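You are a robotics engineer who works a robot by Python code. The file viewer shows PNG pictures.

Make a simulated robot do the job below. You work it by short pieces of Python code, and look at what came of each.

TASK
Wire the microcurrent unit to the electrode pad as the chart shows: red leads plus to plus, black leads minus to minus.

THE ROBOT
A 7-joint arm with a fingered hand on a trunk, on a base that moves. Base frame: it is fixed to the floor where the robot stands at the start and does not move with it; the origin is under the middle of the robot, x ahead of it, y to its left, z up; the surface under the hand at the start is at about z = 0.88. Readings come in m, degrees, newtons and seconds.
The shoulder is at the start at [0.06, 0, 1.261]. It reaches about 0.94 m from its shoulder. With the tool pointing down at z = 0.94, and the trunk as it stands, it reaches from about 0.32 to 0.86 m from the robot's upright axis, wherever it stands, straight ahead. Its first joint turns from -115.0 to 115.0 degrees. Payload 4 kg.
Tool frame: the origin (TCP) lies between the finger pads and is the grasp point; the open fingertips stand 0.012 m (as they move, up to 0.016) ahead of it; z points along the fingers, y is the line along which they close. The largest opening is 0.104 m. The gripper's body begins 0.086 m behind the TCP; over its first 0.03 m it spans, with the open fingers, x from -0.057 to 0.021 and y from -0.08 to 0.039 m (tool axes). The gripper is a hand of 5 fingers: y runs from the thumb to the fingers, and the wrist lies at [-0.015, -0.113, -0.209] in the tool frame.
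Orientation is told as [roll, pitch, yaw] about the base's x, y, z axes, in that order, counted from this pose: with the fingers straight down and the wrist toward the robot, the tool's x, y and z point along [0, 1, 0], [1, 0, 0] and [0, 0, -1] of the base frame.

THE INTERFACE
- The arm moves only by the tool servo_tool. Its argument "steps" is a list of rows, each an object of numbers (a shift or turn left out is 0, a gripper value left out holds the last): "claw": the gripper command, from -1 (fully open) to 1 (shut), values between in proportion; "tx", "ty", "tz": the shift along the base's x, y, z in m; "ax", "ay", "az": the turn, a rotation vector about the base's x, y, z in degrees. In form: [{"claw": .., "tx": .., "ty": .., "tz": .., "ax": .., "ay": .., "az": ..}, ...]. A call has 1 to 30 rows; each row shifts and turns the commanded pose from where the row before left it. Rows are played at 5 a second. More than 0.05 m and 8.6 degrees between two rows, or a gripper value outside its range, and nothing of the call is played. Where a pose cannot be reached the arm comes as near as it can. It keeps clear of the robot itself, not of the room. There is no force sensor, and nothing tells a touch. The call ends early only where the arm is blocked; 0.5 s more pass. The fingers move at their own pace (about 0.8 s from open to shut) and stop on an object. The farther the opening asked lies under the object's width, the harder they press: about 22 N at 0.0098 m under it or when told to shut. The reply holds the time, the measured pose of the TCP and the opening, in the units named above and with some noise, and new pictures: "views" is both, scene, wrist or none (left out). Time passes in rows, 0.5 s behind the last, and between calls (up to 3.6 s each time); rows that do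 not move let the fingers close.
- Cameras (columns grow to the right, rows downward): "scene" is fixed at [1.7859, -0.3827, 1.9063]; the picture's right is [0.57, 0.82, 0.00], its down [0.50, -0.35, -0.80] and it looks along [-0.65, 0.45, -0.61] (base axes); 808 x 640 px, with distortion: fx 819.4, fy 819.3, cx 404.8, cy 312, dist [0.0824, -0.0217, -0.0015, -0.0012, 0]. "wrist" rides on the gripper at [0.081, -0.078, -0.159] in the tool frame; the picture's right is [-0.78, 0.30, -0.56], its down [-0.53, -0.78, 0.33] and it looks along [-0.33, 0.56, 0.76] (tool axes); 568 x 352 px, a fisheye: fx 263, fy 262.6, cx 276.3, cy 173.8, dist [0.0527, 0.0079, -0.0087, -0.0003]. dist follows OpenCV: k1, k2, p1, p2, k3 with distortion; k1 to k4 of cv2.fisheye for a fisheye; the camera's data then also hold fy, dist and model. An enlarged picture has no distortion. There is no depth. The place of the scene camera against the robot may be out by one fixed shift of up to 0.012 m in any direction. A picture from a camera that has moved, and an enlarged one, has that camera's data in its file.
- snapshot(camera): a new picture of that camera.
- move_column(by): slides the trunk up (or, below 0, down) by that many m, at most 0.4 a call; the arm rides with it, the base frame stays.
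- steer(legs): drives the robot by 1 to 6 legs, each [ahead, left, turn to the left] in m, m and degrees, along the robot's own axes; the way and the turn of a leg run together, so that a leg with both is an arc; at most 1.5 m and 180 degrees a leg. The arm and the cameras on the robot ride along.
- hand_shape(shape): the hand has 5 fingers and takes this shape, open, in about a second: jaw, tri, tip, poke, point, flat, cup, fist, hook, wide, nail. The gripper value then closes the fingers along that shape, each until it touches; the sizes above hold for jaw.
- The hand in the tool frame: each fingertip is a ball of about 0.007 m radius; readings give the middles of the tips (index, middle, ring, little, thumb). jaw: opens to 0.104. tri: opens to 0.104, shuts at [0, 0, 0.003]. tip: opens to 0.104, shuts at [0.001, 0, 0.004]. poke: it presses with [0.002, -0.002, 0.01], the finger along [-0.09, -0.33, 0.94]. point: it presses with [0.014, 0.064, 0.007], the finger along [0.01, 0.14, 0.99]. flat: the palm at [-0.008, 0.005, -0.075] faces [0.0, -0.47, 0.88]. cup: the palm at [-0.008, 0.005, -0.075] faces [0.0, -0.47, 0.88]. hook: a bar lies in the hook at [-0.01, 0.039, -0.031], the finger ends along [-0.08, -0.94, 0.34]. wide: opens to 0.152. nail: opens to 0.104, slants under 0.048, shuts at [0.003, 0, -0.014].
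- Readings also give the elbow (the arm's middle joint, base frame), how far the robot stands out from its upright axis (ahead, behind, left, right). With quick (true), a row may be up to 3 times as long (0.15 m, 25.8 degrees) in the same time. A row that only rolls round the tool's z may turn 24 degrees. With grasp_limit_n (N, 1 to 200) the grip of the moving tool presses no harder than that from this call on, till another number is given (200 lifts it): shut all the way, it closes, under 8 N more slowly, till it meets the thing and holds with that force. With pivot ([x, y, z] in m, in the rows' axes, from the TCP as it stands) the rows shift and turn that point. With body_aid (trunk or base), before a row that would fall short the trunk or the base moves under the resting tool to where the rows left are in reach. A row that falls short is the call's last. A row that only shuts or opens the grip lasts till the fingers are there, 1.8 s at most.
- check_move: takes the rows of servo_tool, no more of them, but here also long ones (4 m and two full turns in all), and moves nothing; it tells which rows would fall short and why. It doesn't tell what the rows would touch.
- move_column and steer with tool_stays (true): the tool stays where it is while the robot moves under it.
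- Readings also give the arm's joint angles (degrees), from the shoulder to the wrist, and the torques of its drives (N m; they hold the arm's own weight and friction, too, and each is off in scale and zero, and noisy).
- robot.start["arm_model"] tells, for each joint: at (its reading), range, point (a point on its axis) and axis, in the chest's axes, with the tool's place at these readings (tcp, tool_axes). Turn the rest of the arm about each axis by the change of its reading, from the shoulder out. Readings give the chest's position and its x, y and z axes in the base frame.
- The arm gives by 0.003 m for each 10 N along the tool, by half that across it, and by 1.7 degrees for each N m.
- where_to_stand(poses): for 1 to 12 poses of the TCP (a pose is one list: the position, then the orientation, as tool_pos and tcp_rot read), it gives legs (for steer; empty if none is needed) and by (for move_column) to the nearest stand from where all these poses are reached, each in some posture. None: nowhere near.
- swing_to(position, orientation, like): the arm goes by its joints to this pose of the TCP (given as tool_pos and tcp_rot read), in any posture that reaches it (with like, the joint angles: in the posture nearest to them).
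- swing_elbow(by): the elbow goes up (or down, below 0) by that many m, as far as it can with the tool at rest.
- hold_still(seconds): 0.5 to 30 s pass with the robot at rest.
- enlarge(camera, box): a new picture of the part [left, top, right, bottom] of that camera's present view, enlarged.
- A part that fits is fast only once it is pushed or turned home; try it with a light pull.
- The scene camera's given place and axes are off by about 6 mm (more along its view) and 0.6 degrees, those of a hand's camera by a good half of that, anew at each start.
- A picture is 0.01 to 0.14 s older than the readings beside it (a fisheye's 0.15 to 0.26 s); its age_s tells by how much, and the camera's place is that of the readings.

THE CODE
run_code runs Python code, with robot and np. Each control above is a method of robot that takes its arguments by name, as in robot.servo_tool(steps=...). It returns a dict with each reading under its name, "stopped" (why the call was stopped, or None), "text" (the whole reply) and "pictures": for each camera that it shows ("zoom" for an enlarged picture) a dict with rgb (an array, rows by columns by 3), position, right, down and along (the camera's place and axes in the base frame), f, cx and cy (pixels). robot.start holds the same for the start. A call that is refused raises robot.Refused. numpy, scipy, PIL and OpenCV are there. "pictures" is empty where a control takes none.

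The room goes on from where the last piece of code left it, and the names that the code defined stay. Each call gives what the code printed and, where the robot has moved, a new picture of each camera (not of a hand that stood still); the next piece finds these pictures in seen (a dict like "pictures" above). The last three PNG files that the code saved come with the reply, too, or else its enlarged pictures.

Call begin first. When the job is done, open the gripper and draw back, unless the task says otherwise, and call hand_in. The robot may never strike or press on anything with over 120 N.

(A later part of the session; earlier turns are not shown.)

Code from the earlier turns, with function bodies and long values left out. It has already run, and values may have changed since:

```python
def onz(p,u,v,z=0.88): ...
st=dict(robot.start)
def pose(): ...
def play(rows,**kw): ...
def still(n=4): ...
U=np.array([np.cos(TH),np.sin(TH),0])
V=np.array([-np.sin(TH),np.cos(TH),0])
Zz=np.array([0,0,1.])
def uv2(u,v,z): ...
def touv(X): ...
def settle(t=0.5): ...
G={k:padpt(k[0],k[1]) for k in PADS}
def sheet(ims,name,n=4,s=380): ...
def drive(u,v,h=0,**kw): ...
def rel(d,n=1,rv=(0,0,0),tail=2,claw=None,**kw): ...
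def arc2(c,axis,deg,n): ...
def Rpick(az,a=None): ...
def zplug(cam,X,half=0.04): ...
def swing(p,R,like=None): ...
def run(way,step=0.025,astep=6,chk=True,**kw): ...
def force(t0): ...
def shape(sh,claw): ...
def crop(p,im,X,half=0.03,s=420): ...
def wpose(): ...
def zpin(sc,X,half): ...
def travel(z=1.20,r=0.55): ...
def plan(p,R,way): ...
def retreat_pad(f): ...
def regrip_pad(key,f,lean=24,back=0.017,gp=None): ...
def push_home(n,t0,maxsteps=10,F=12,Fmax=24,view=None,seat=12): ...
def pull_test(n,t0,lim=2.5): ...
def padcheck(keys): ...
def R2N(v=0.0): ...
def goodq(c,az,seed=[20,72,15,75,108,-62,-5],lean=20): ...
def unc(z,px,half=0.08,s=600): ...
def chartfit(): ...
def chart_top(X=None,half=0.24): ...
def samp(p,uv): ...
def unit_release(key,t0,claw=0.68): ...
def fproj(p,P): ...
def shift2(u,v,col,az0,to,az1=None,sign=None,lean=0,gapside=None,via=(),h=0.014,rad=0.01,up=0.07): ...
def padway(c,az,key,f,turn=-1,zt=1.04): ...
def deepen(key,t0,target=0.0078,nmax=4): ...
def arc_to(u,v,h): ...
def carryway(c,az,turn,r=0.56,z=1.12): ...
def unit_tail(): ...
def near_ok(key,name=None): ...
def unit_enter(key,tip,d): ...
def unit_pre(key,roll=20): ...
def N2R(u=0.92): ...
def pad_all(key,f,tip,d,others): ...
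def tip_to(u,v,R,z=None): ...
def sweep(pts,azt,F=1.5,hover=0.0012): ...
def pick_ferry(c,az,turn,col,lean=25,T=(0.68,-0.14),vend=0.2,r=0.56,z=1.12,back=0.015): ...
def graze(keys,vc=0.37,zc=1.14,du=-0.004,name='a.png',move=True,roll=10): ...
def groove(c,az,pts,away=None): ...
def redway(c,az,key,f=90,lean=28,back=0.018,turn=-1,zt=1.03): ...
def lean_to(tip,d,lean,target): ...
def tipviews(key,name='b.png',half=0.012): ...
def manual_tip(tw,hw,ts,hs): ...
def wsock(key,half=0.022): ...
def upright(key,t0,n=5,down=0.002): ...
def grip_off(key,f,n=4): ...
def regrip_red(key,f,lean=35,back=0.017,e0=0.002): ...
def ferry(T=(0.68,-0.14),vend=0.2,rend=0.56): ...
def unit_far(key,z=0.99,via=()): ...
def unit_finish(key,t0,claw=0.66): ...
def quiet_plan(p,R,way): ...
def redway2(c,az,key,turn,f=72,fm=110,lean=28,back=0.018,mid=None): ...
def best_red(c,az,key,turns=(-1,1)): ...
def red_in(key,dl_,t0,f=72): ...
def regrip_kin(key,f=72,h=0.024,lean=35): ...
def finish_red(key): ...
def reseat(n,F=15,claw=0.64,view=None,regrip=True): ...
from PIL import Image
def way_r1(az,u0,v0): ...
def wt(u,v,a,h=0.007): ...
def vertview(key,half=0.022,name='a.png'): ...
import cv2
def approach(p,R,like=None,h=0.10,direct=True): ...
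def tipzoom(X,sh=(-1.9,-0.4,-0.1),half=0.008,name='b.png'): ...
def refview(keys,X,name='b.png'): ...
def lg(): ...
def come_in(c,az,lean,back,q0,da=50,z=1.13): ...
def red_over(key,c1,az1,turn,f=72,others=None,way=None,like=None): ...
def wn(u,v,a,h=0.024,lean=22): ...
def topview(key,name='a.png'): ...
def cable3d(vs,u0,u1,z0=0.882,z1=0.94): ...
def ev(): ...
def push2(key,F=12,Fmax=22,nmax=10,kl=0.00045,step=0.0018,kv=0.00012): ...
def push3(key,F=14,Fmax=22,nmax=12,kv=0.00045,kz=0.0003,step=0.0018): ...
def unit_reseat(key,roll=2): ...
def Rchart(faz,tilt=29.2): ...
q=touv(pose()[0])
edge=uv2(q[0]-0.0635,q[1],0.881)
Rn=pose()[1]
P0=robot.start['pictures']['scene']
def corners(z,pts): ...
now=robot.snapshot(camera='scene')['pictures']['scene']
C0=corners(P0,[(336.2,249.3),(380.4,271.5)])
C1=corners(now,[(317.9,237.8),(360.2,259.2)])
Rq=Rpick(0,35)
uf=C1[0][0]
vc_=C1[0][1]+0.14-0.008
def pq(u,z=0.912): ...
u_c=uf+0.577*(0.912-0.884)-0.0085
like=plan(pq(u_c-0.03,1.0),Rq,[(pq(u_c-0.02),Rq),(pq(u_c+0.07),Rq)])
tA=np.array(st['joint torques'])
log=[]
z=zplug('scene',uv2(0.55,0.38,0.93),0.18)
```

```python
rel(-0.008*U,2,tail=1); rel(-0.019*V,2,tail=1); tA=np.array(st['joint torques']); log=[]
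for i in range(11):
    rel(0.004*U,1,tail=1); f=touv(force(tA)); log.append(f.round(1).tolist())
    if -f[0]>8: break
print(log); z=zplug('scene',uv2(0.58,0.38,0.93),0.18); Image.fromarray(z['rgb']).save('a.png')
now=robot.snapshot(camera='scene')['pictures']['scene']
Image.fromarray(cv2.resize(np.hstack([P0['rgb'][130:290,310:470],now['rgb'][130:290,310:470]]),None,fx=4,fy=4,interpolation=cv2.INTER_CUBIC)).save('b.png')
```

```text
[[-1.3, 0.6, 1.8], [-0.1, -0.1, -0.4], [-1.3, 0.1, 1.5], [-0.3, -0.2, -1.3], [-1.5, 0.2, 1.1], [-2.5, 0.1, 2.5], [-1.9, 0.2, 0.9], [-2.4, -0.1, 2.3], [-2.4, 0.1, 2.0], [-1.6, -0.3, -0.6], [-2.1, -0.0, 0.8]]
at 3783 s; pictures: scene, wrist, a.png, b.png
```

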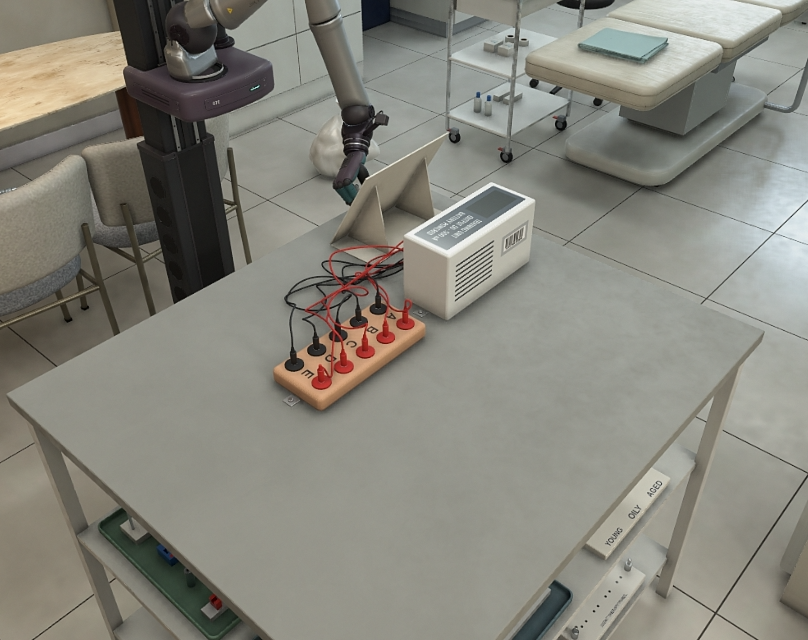

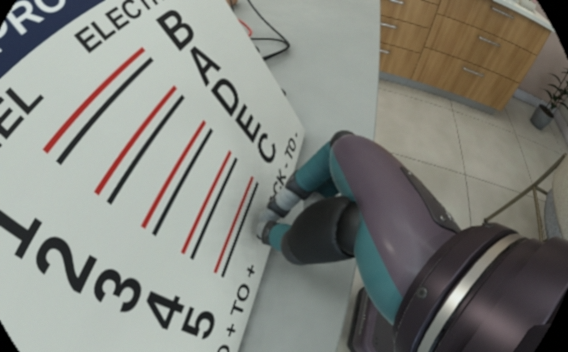

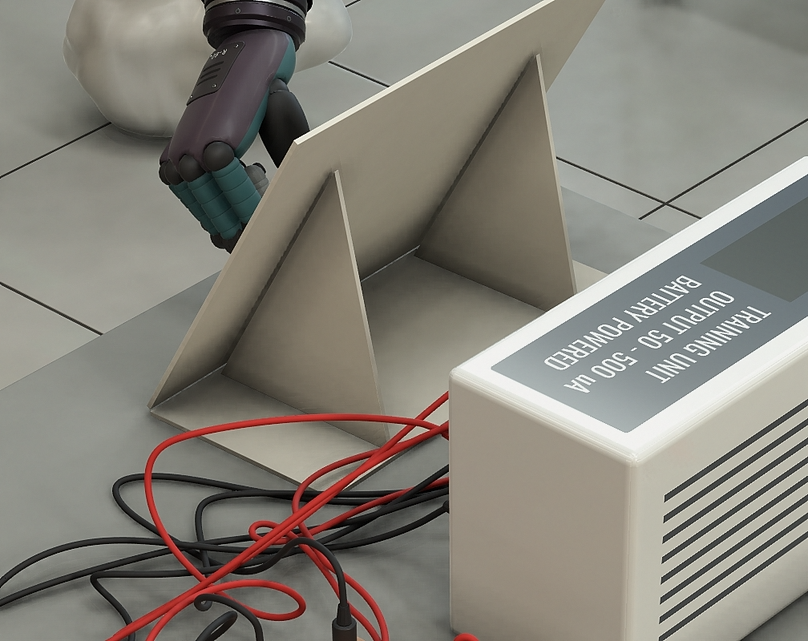

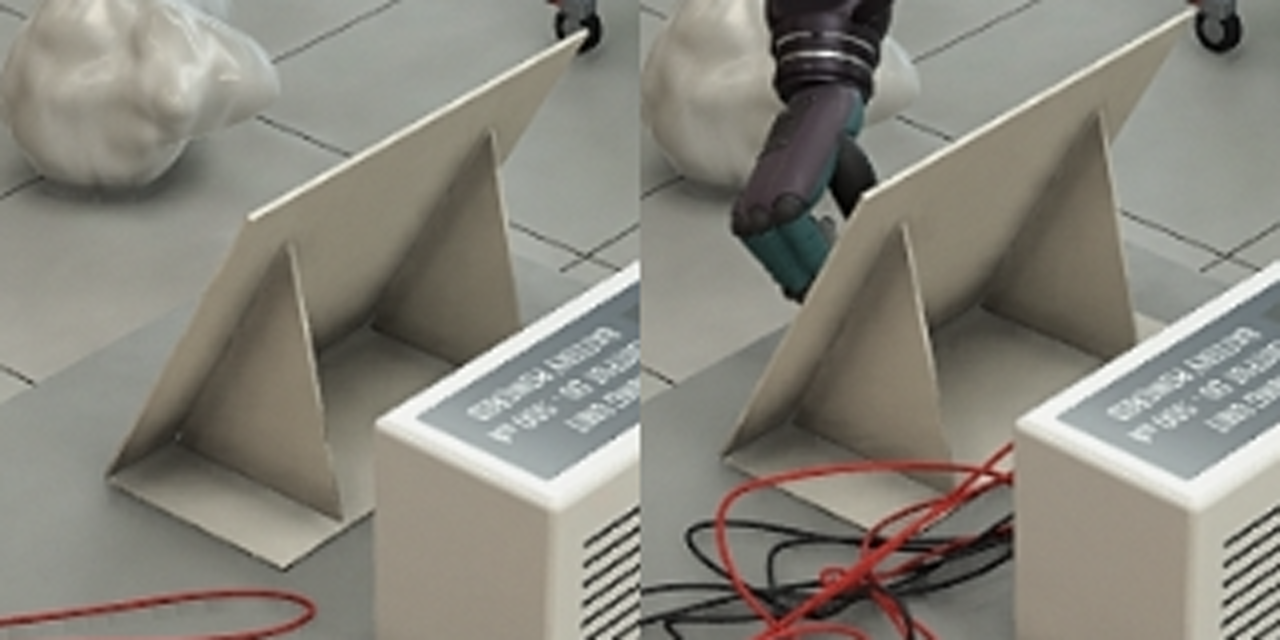

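```python
log=[]
for i in range(5):
    rel(0.004*U,1,tail=1); f=touv(force(tA)); log.append(f.round(1).tolist())
    if -f[0]>6: break
print(log); rel(-0.03*U,3); rel(-0.05*U+0.12*Zz,5); rel(0.12*Zz-0.03*U,4); settle(2)
z=zplug('scene',uv2(0.62,0.33,0.92),0.15); Image.fromarray(z['rgb']).save('a.png')
now=robot.snapshot(camera='scene')['pictures']['scene']
Image.fromarray(cv2.resize(np.hstack([P0['rgb'][130:290,310:470],now['rgb'][130:290,310:470]]),None,fx=4,fy=4,interpolation=cv2.INTER_CUBIC)).save('b.png')
```

```text
[[-0.5, -1.0, -1.7], [-3.3, 0.1, 2.1], [-2.6, -0.3, 1.2], [-2.4, -0.4, 0.5], [-2.5, -0.6, 0.5]]
at 3792 s; pictures: scene, wrist, a.png, b.png
```

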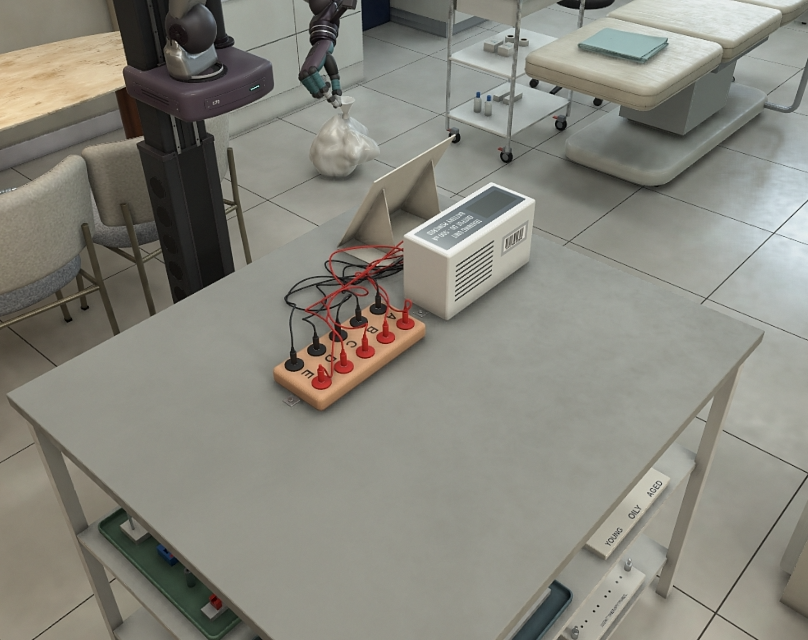

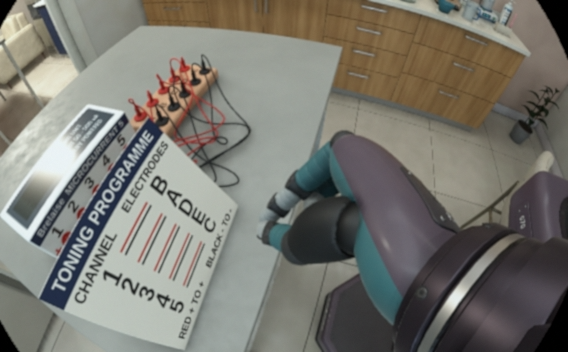

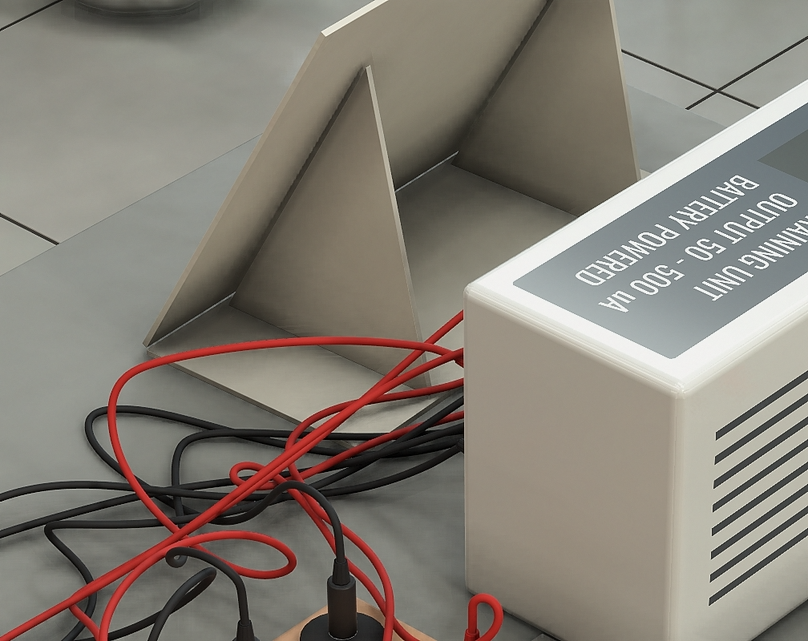

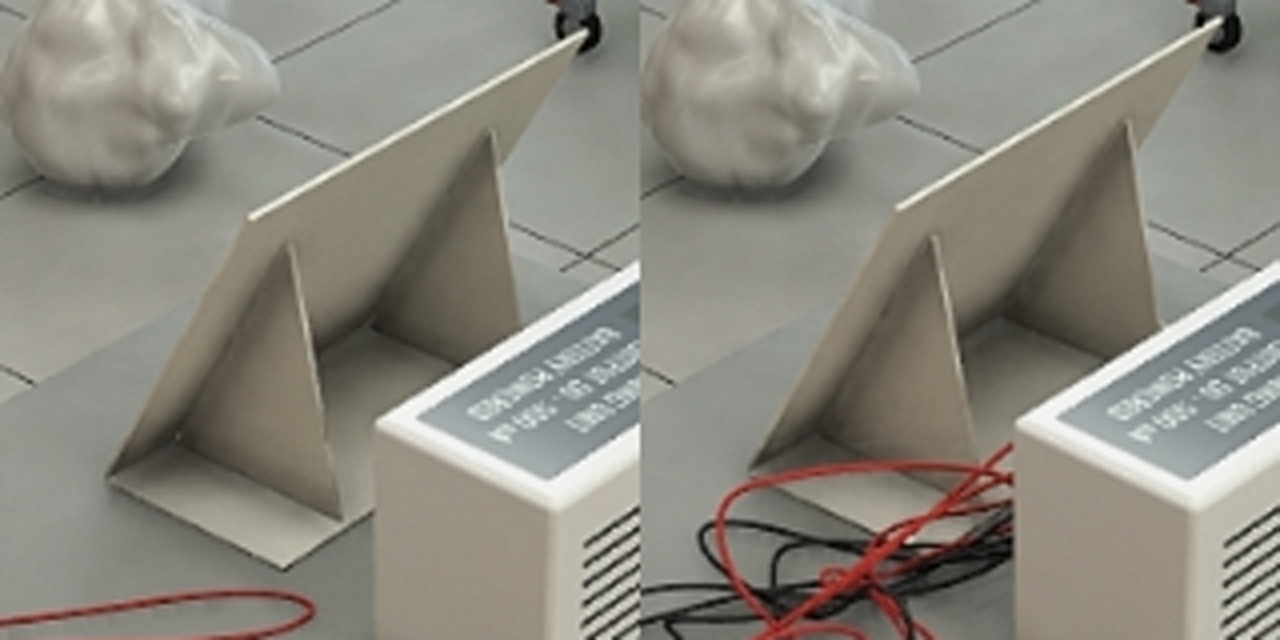

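```python
travel(z=1.27,r=0.5); drive(0.07,0.30,0)
run([(uv2(0.80,0.28,1.27),Rpick(90,0)),(uv2(0.808,0.28,1.17),Rpick(90,0))],step=0.04); settle()
sc=wpose(); print(touv(sc['position']))
X=uv2(0.73,0.371,0.95); z=zpin(sc,X,0.15); Image.fromarray(z['rgb']).save('a.png')
ims=[]
for k in ['1r','2r','3r','4r','5r','1k','2k','3k','4k','5k']:
    Xk=G[k]-0.008*U; z=zpin(sc,Xk,0.03); ims.append(crop(z,z['rgb'],Xk,0.02,220))
sheet(ims,'b.png',n=5,s=220)
```

```text
t 3796.9 uvz [0.4388 0.3281 1.2705] rot [0.2, 0.0, 13.4] open 0.0 q [7.7, -0.2, 4.4, 109.9, 3.8, 33.4, -5.7]
base [ 0.066  0.303 -0.1  ] out [0.546, 0.276, 0.276, 0.276]
t 3801.6 uvz [0.8074 0.281  1.1679] rot [0.2, 0.0, 13.5] open 0.0 q [5.8, 42.9, 3.3, 68.2, 0.6, 32.0, -4.5]
[0.7277 0.3622 1.3339]
at 3802 s; pictures: scene, wrist, a.png, b.png
```

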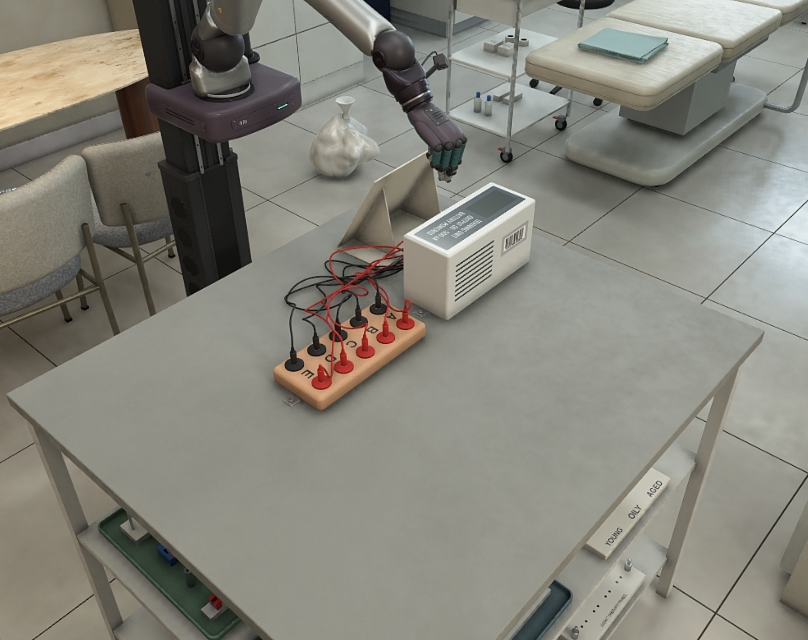

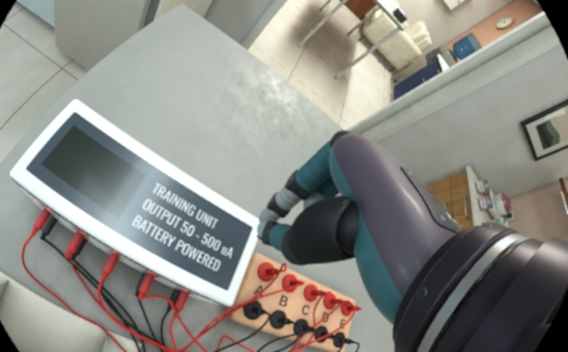

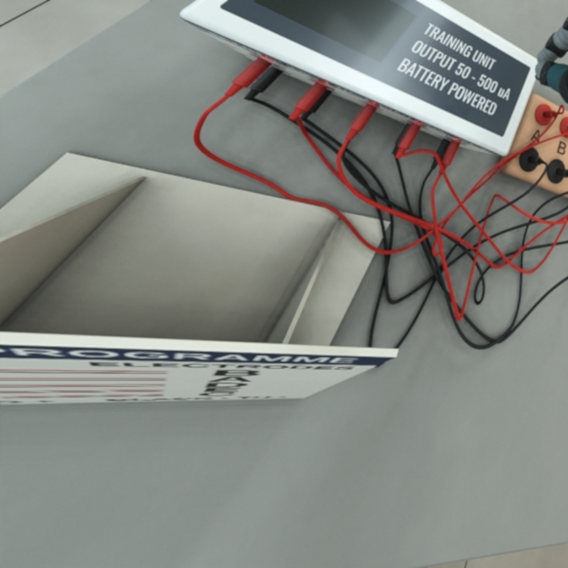

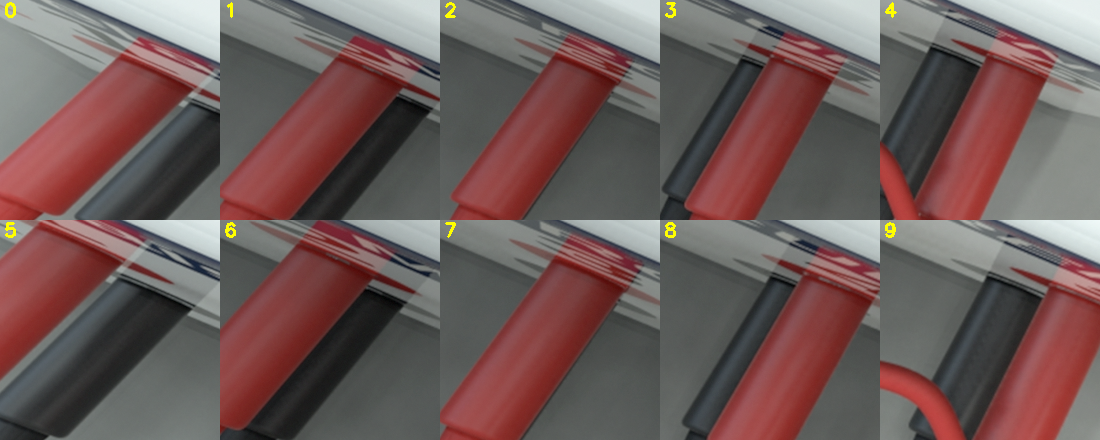

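```python
run([(uv2(0.808,0.19,1.18),Rpick(90,0))],step=0.04); settle(); sc=wpose(); ims=[]
for k in ['2k','3k','4k']:
    Xk=G[k]-0.008*U; z=zpin(sc,Xk,0.03); ims.append(crop(z,z['rgb'],Xk,0.02,300))
sheet(ims,'b.png',n=3,s=300)
rel(0.09*Zz,3); travel(z=1.27,r=0.42); shape('jaw',-1.0); drive(-0.05,0.05,0); settle(3)
print(padcheck(['Ar','Br','Cr','Dr','Er','Ak','Bk','Ck','Dk','Ek'])); print(st['opening'])
z=zplug('scene',uv2(0.72,0.15,0.93),0.27); Image.fromarray(z['rgb']).save('a.png')
```

```text
t 3803.6 uvz [0.8085 0.188  1.1823] rot [0.0, 0.2, 13.5] open 0.0 q [17.3, 44.8, 8.1, 62.7, 3.7, 36.8, -15.5]
t 3809.2 uvz [0.4855 0.3012 1.2702] rot [-0.1, -0.1, 13.6] open 0.0 q [5.2, -14.7, 1.2, 122.4, 4.6, 35.3, -6.8]
base [-0.043  0.048  0.   ] out [0.494, 0.276, 0.276, 0.276]
Ar shoulder gap mm [-0.5] axis [ 0.015 -0.013 -1.   ] ['18/40+0']
Br shoulder gap mm [-0.3] axis [ 0.005 -0.    -1.   ] ['22/40+0']
Cr shoulder gap mm [-0.3] axis [-0.009 -0.002 -1.   ] ['22/40+1']
Dr shoulder gap mm [-0.1] axis [-0.003  0.002 -1.   ] ['20/40+1']
Er shoulder gap mm [-0.4] axis [ 0.002 -0.005 -1.   ] ['15/40+0']
Ak shoulder gap mm [0.3] axis [-0.024  0.028 -0.999] ['36/40+0']
Bk shoulder gap mm [0.3] axis [-0.023  0.022 -1.   ] ['36/40+0']
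Ck shoulder gap mm [0.1] axis [-0.037  0.017 -0.999] ['30/40+0']
Dk shoulder gap mm [0.2] axis [-0.025  0.024 -0.999] ['36/40+0']
Ek shoulder gap mm [0.1] axis [-0.022  0.024 -0.999] ['38/40+0']
[-0.0005, -0.0003, -0.0003, -0.0001, -0.0004, 0.0003, 0.0003, 0.0001, 0.0002, 0.0001]
0.098
at 3816 s; pictures: scene, wrist, b.png, c.png, a.png
```

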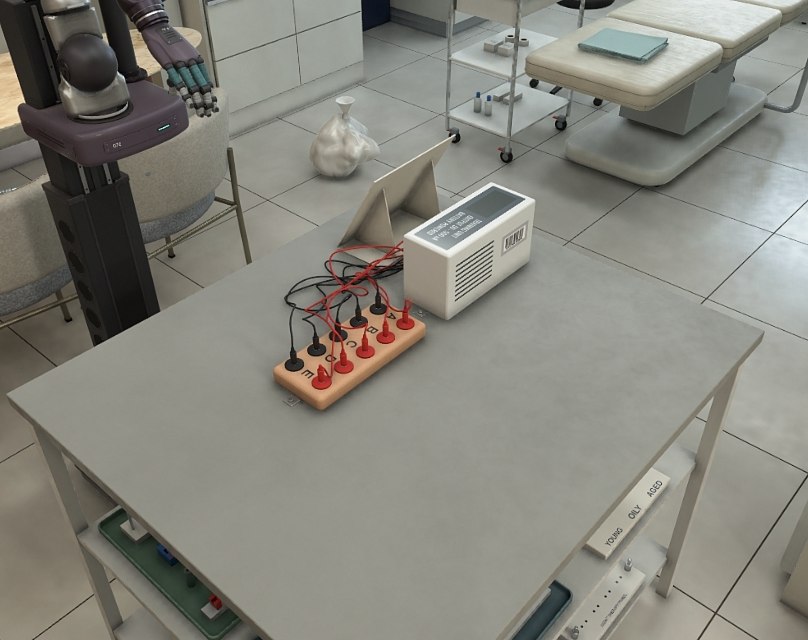

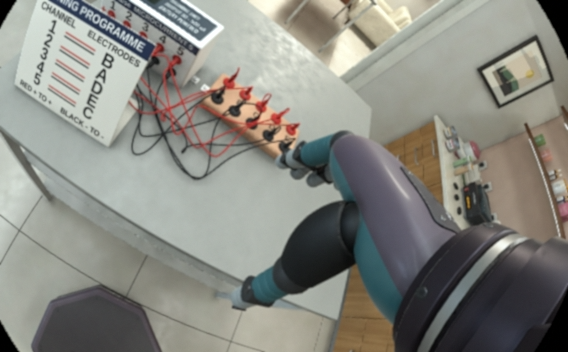

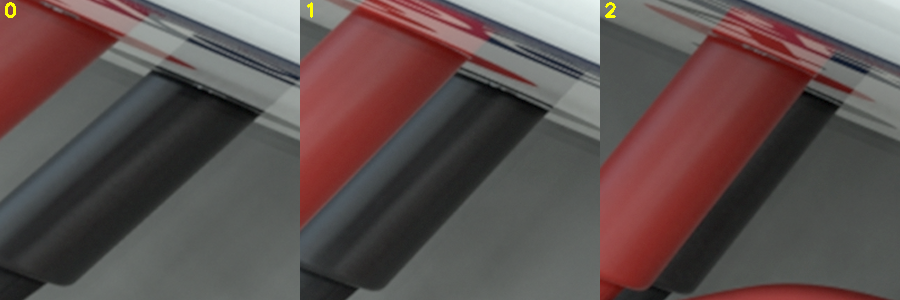

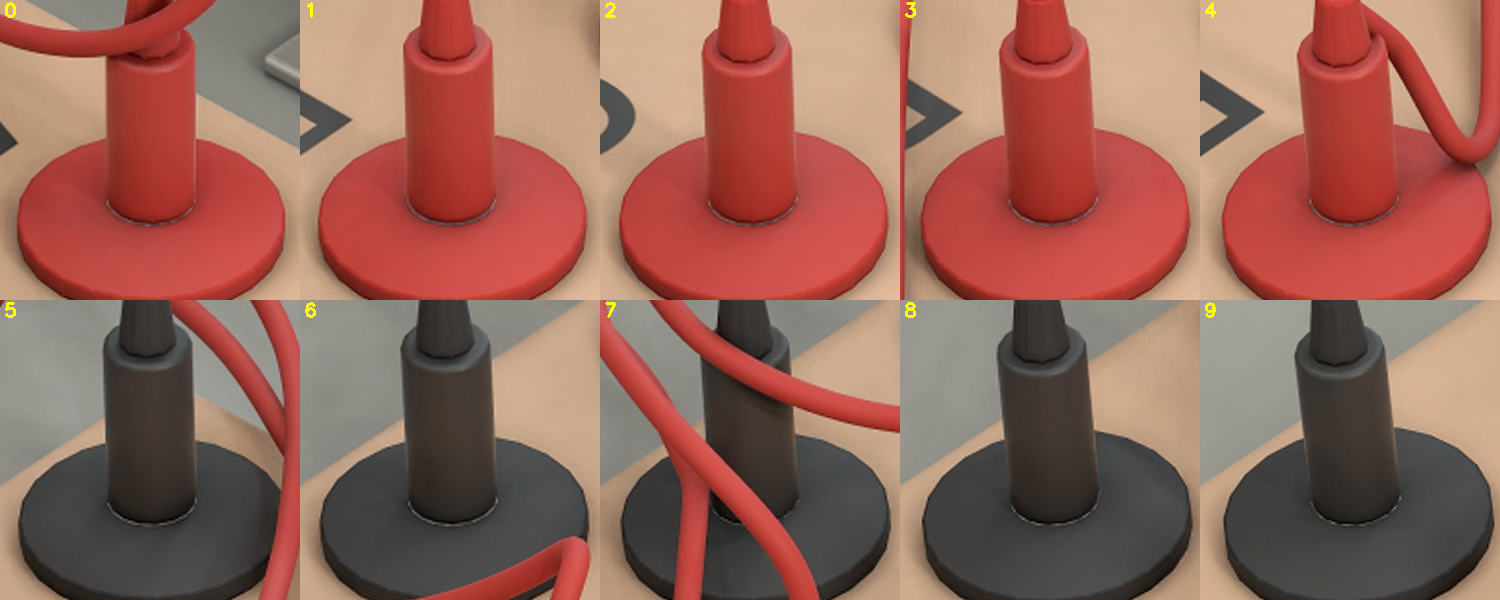

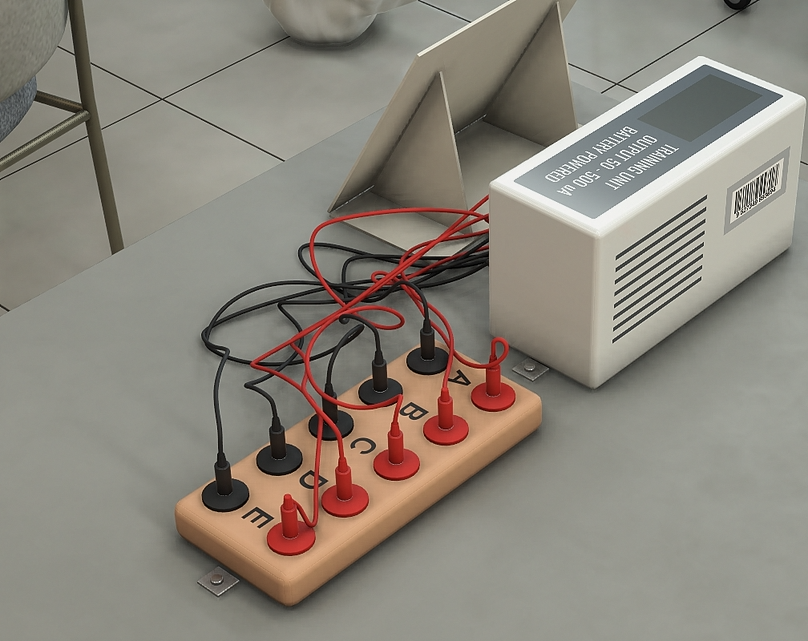

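Request:
hand_in()

```text
Handed in.
```

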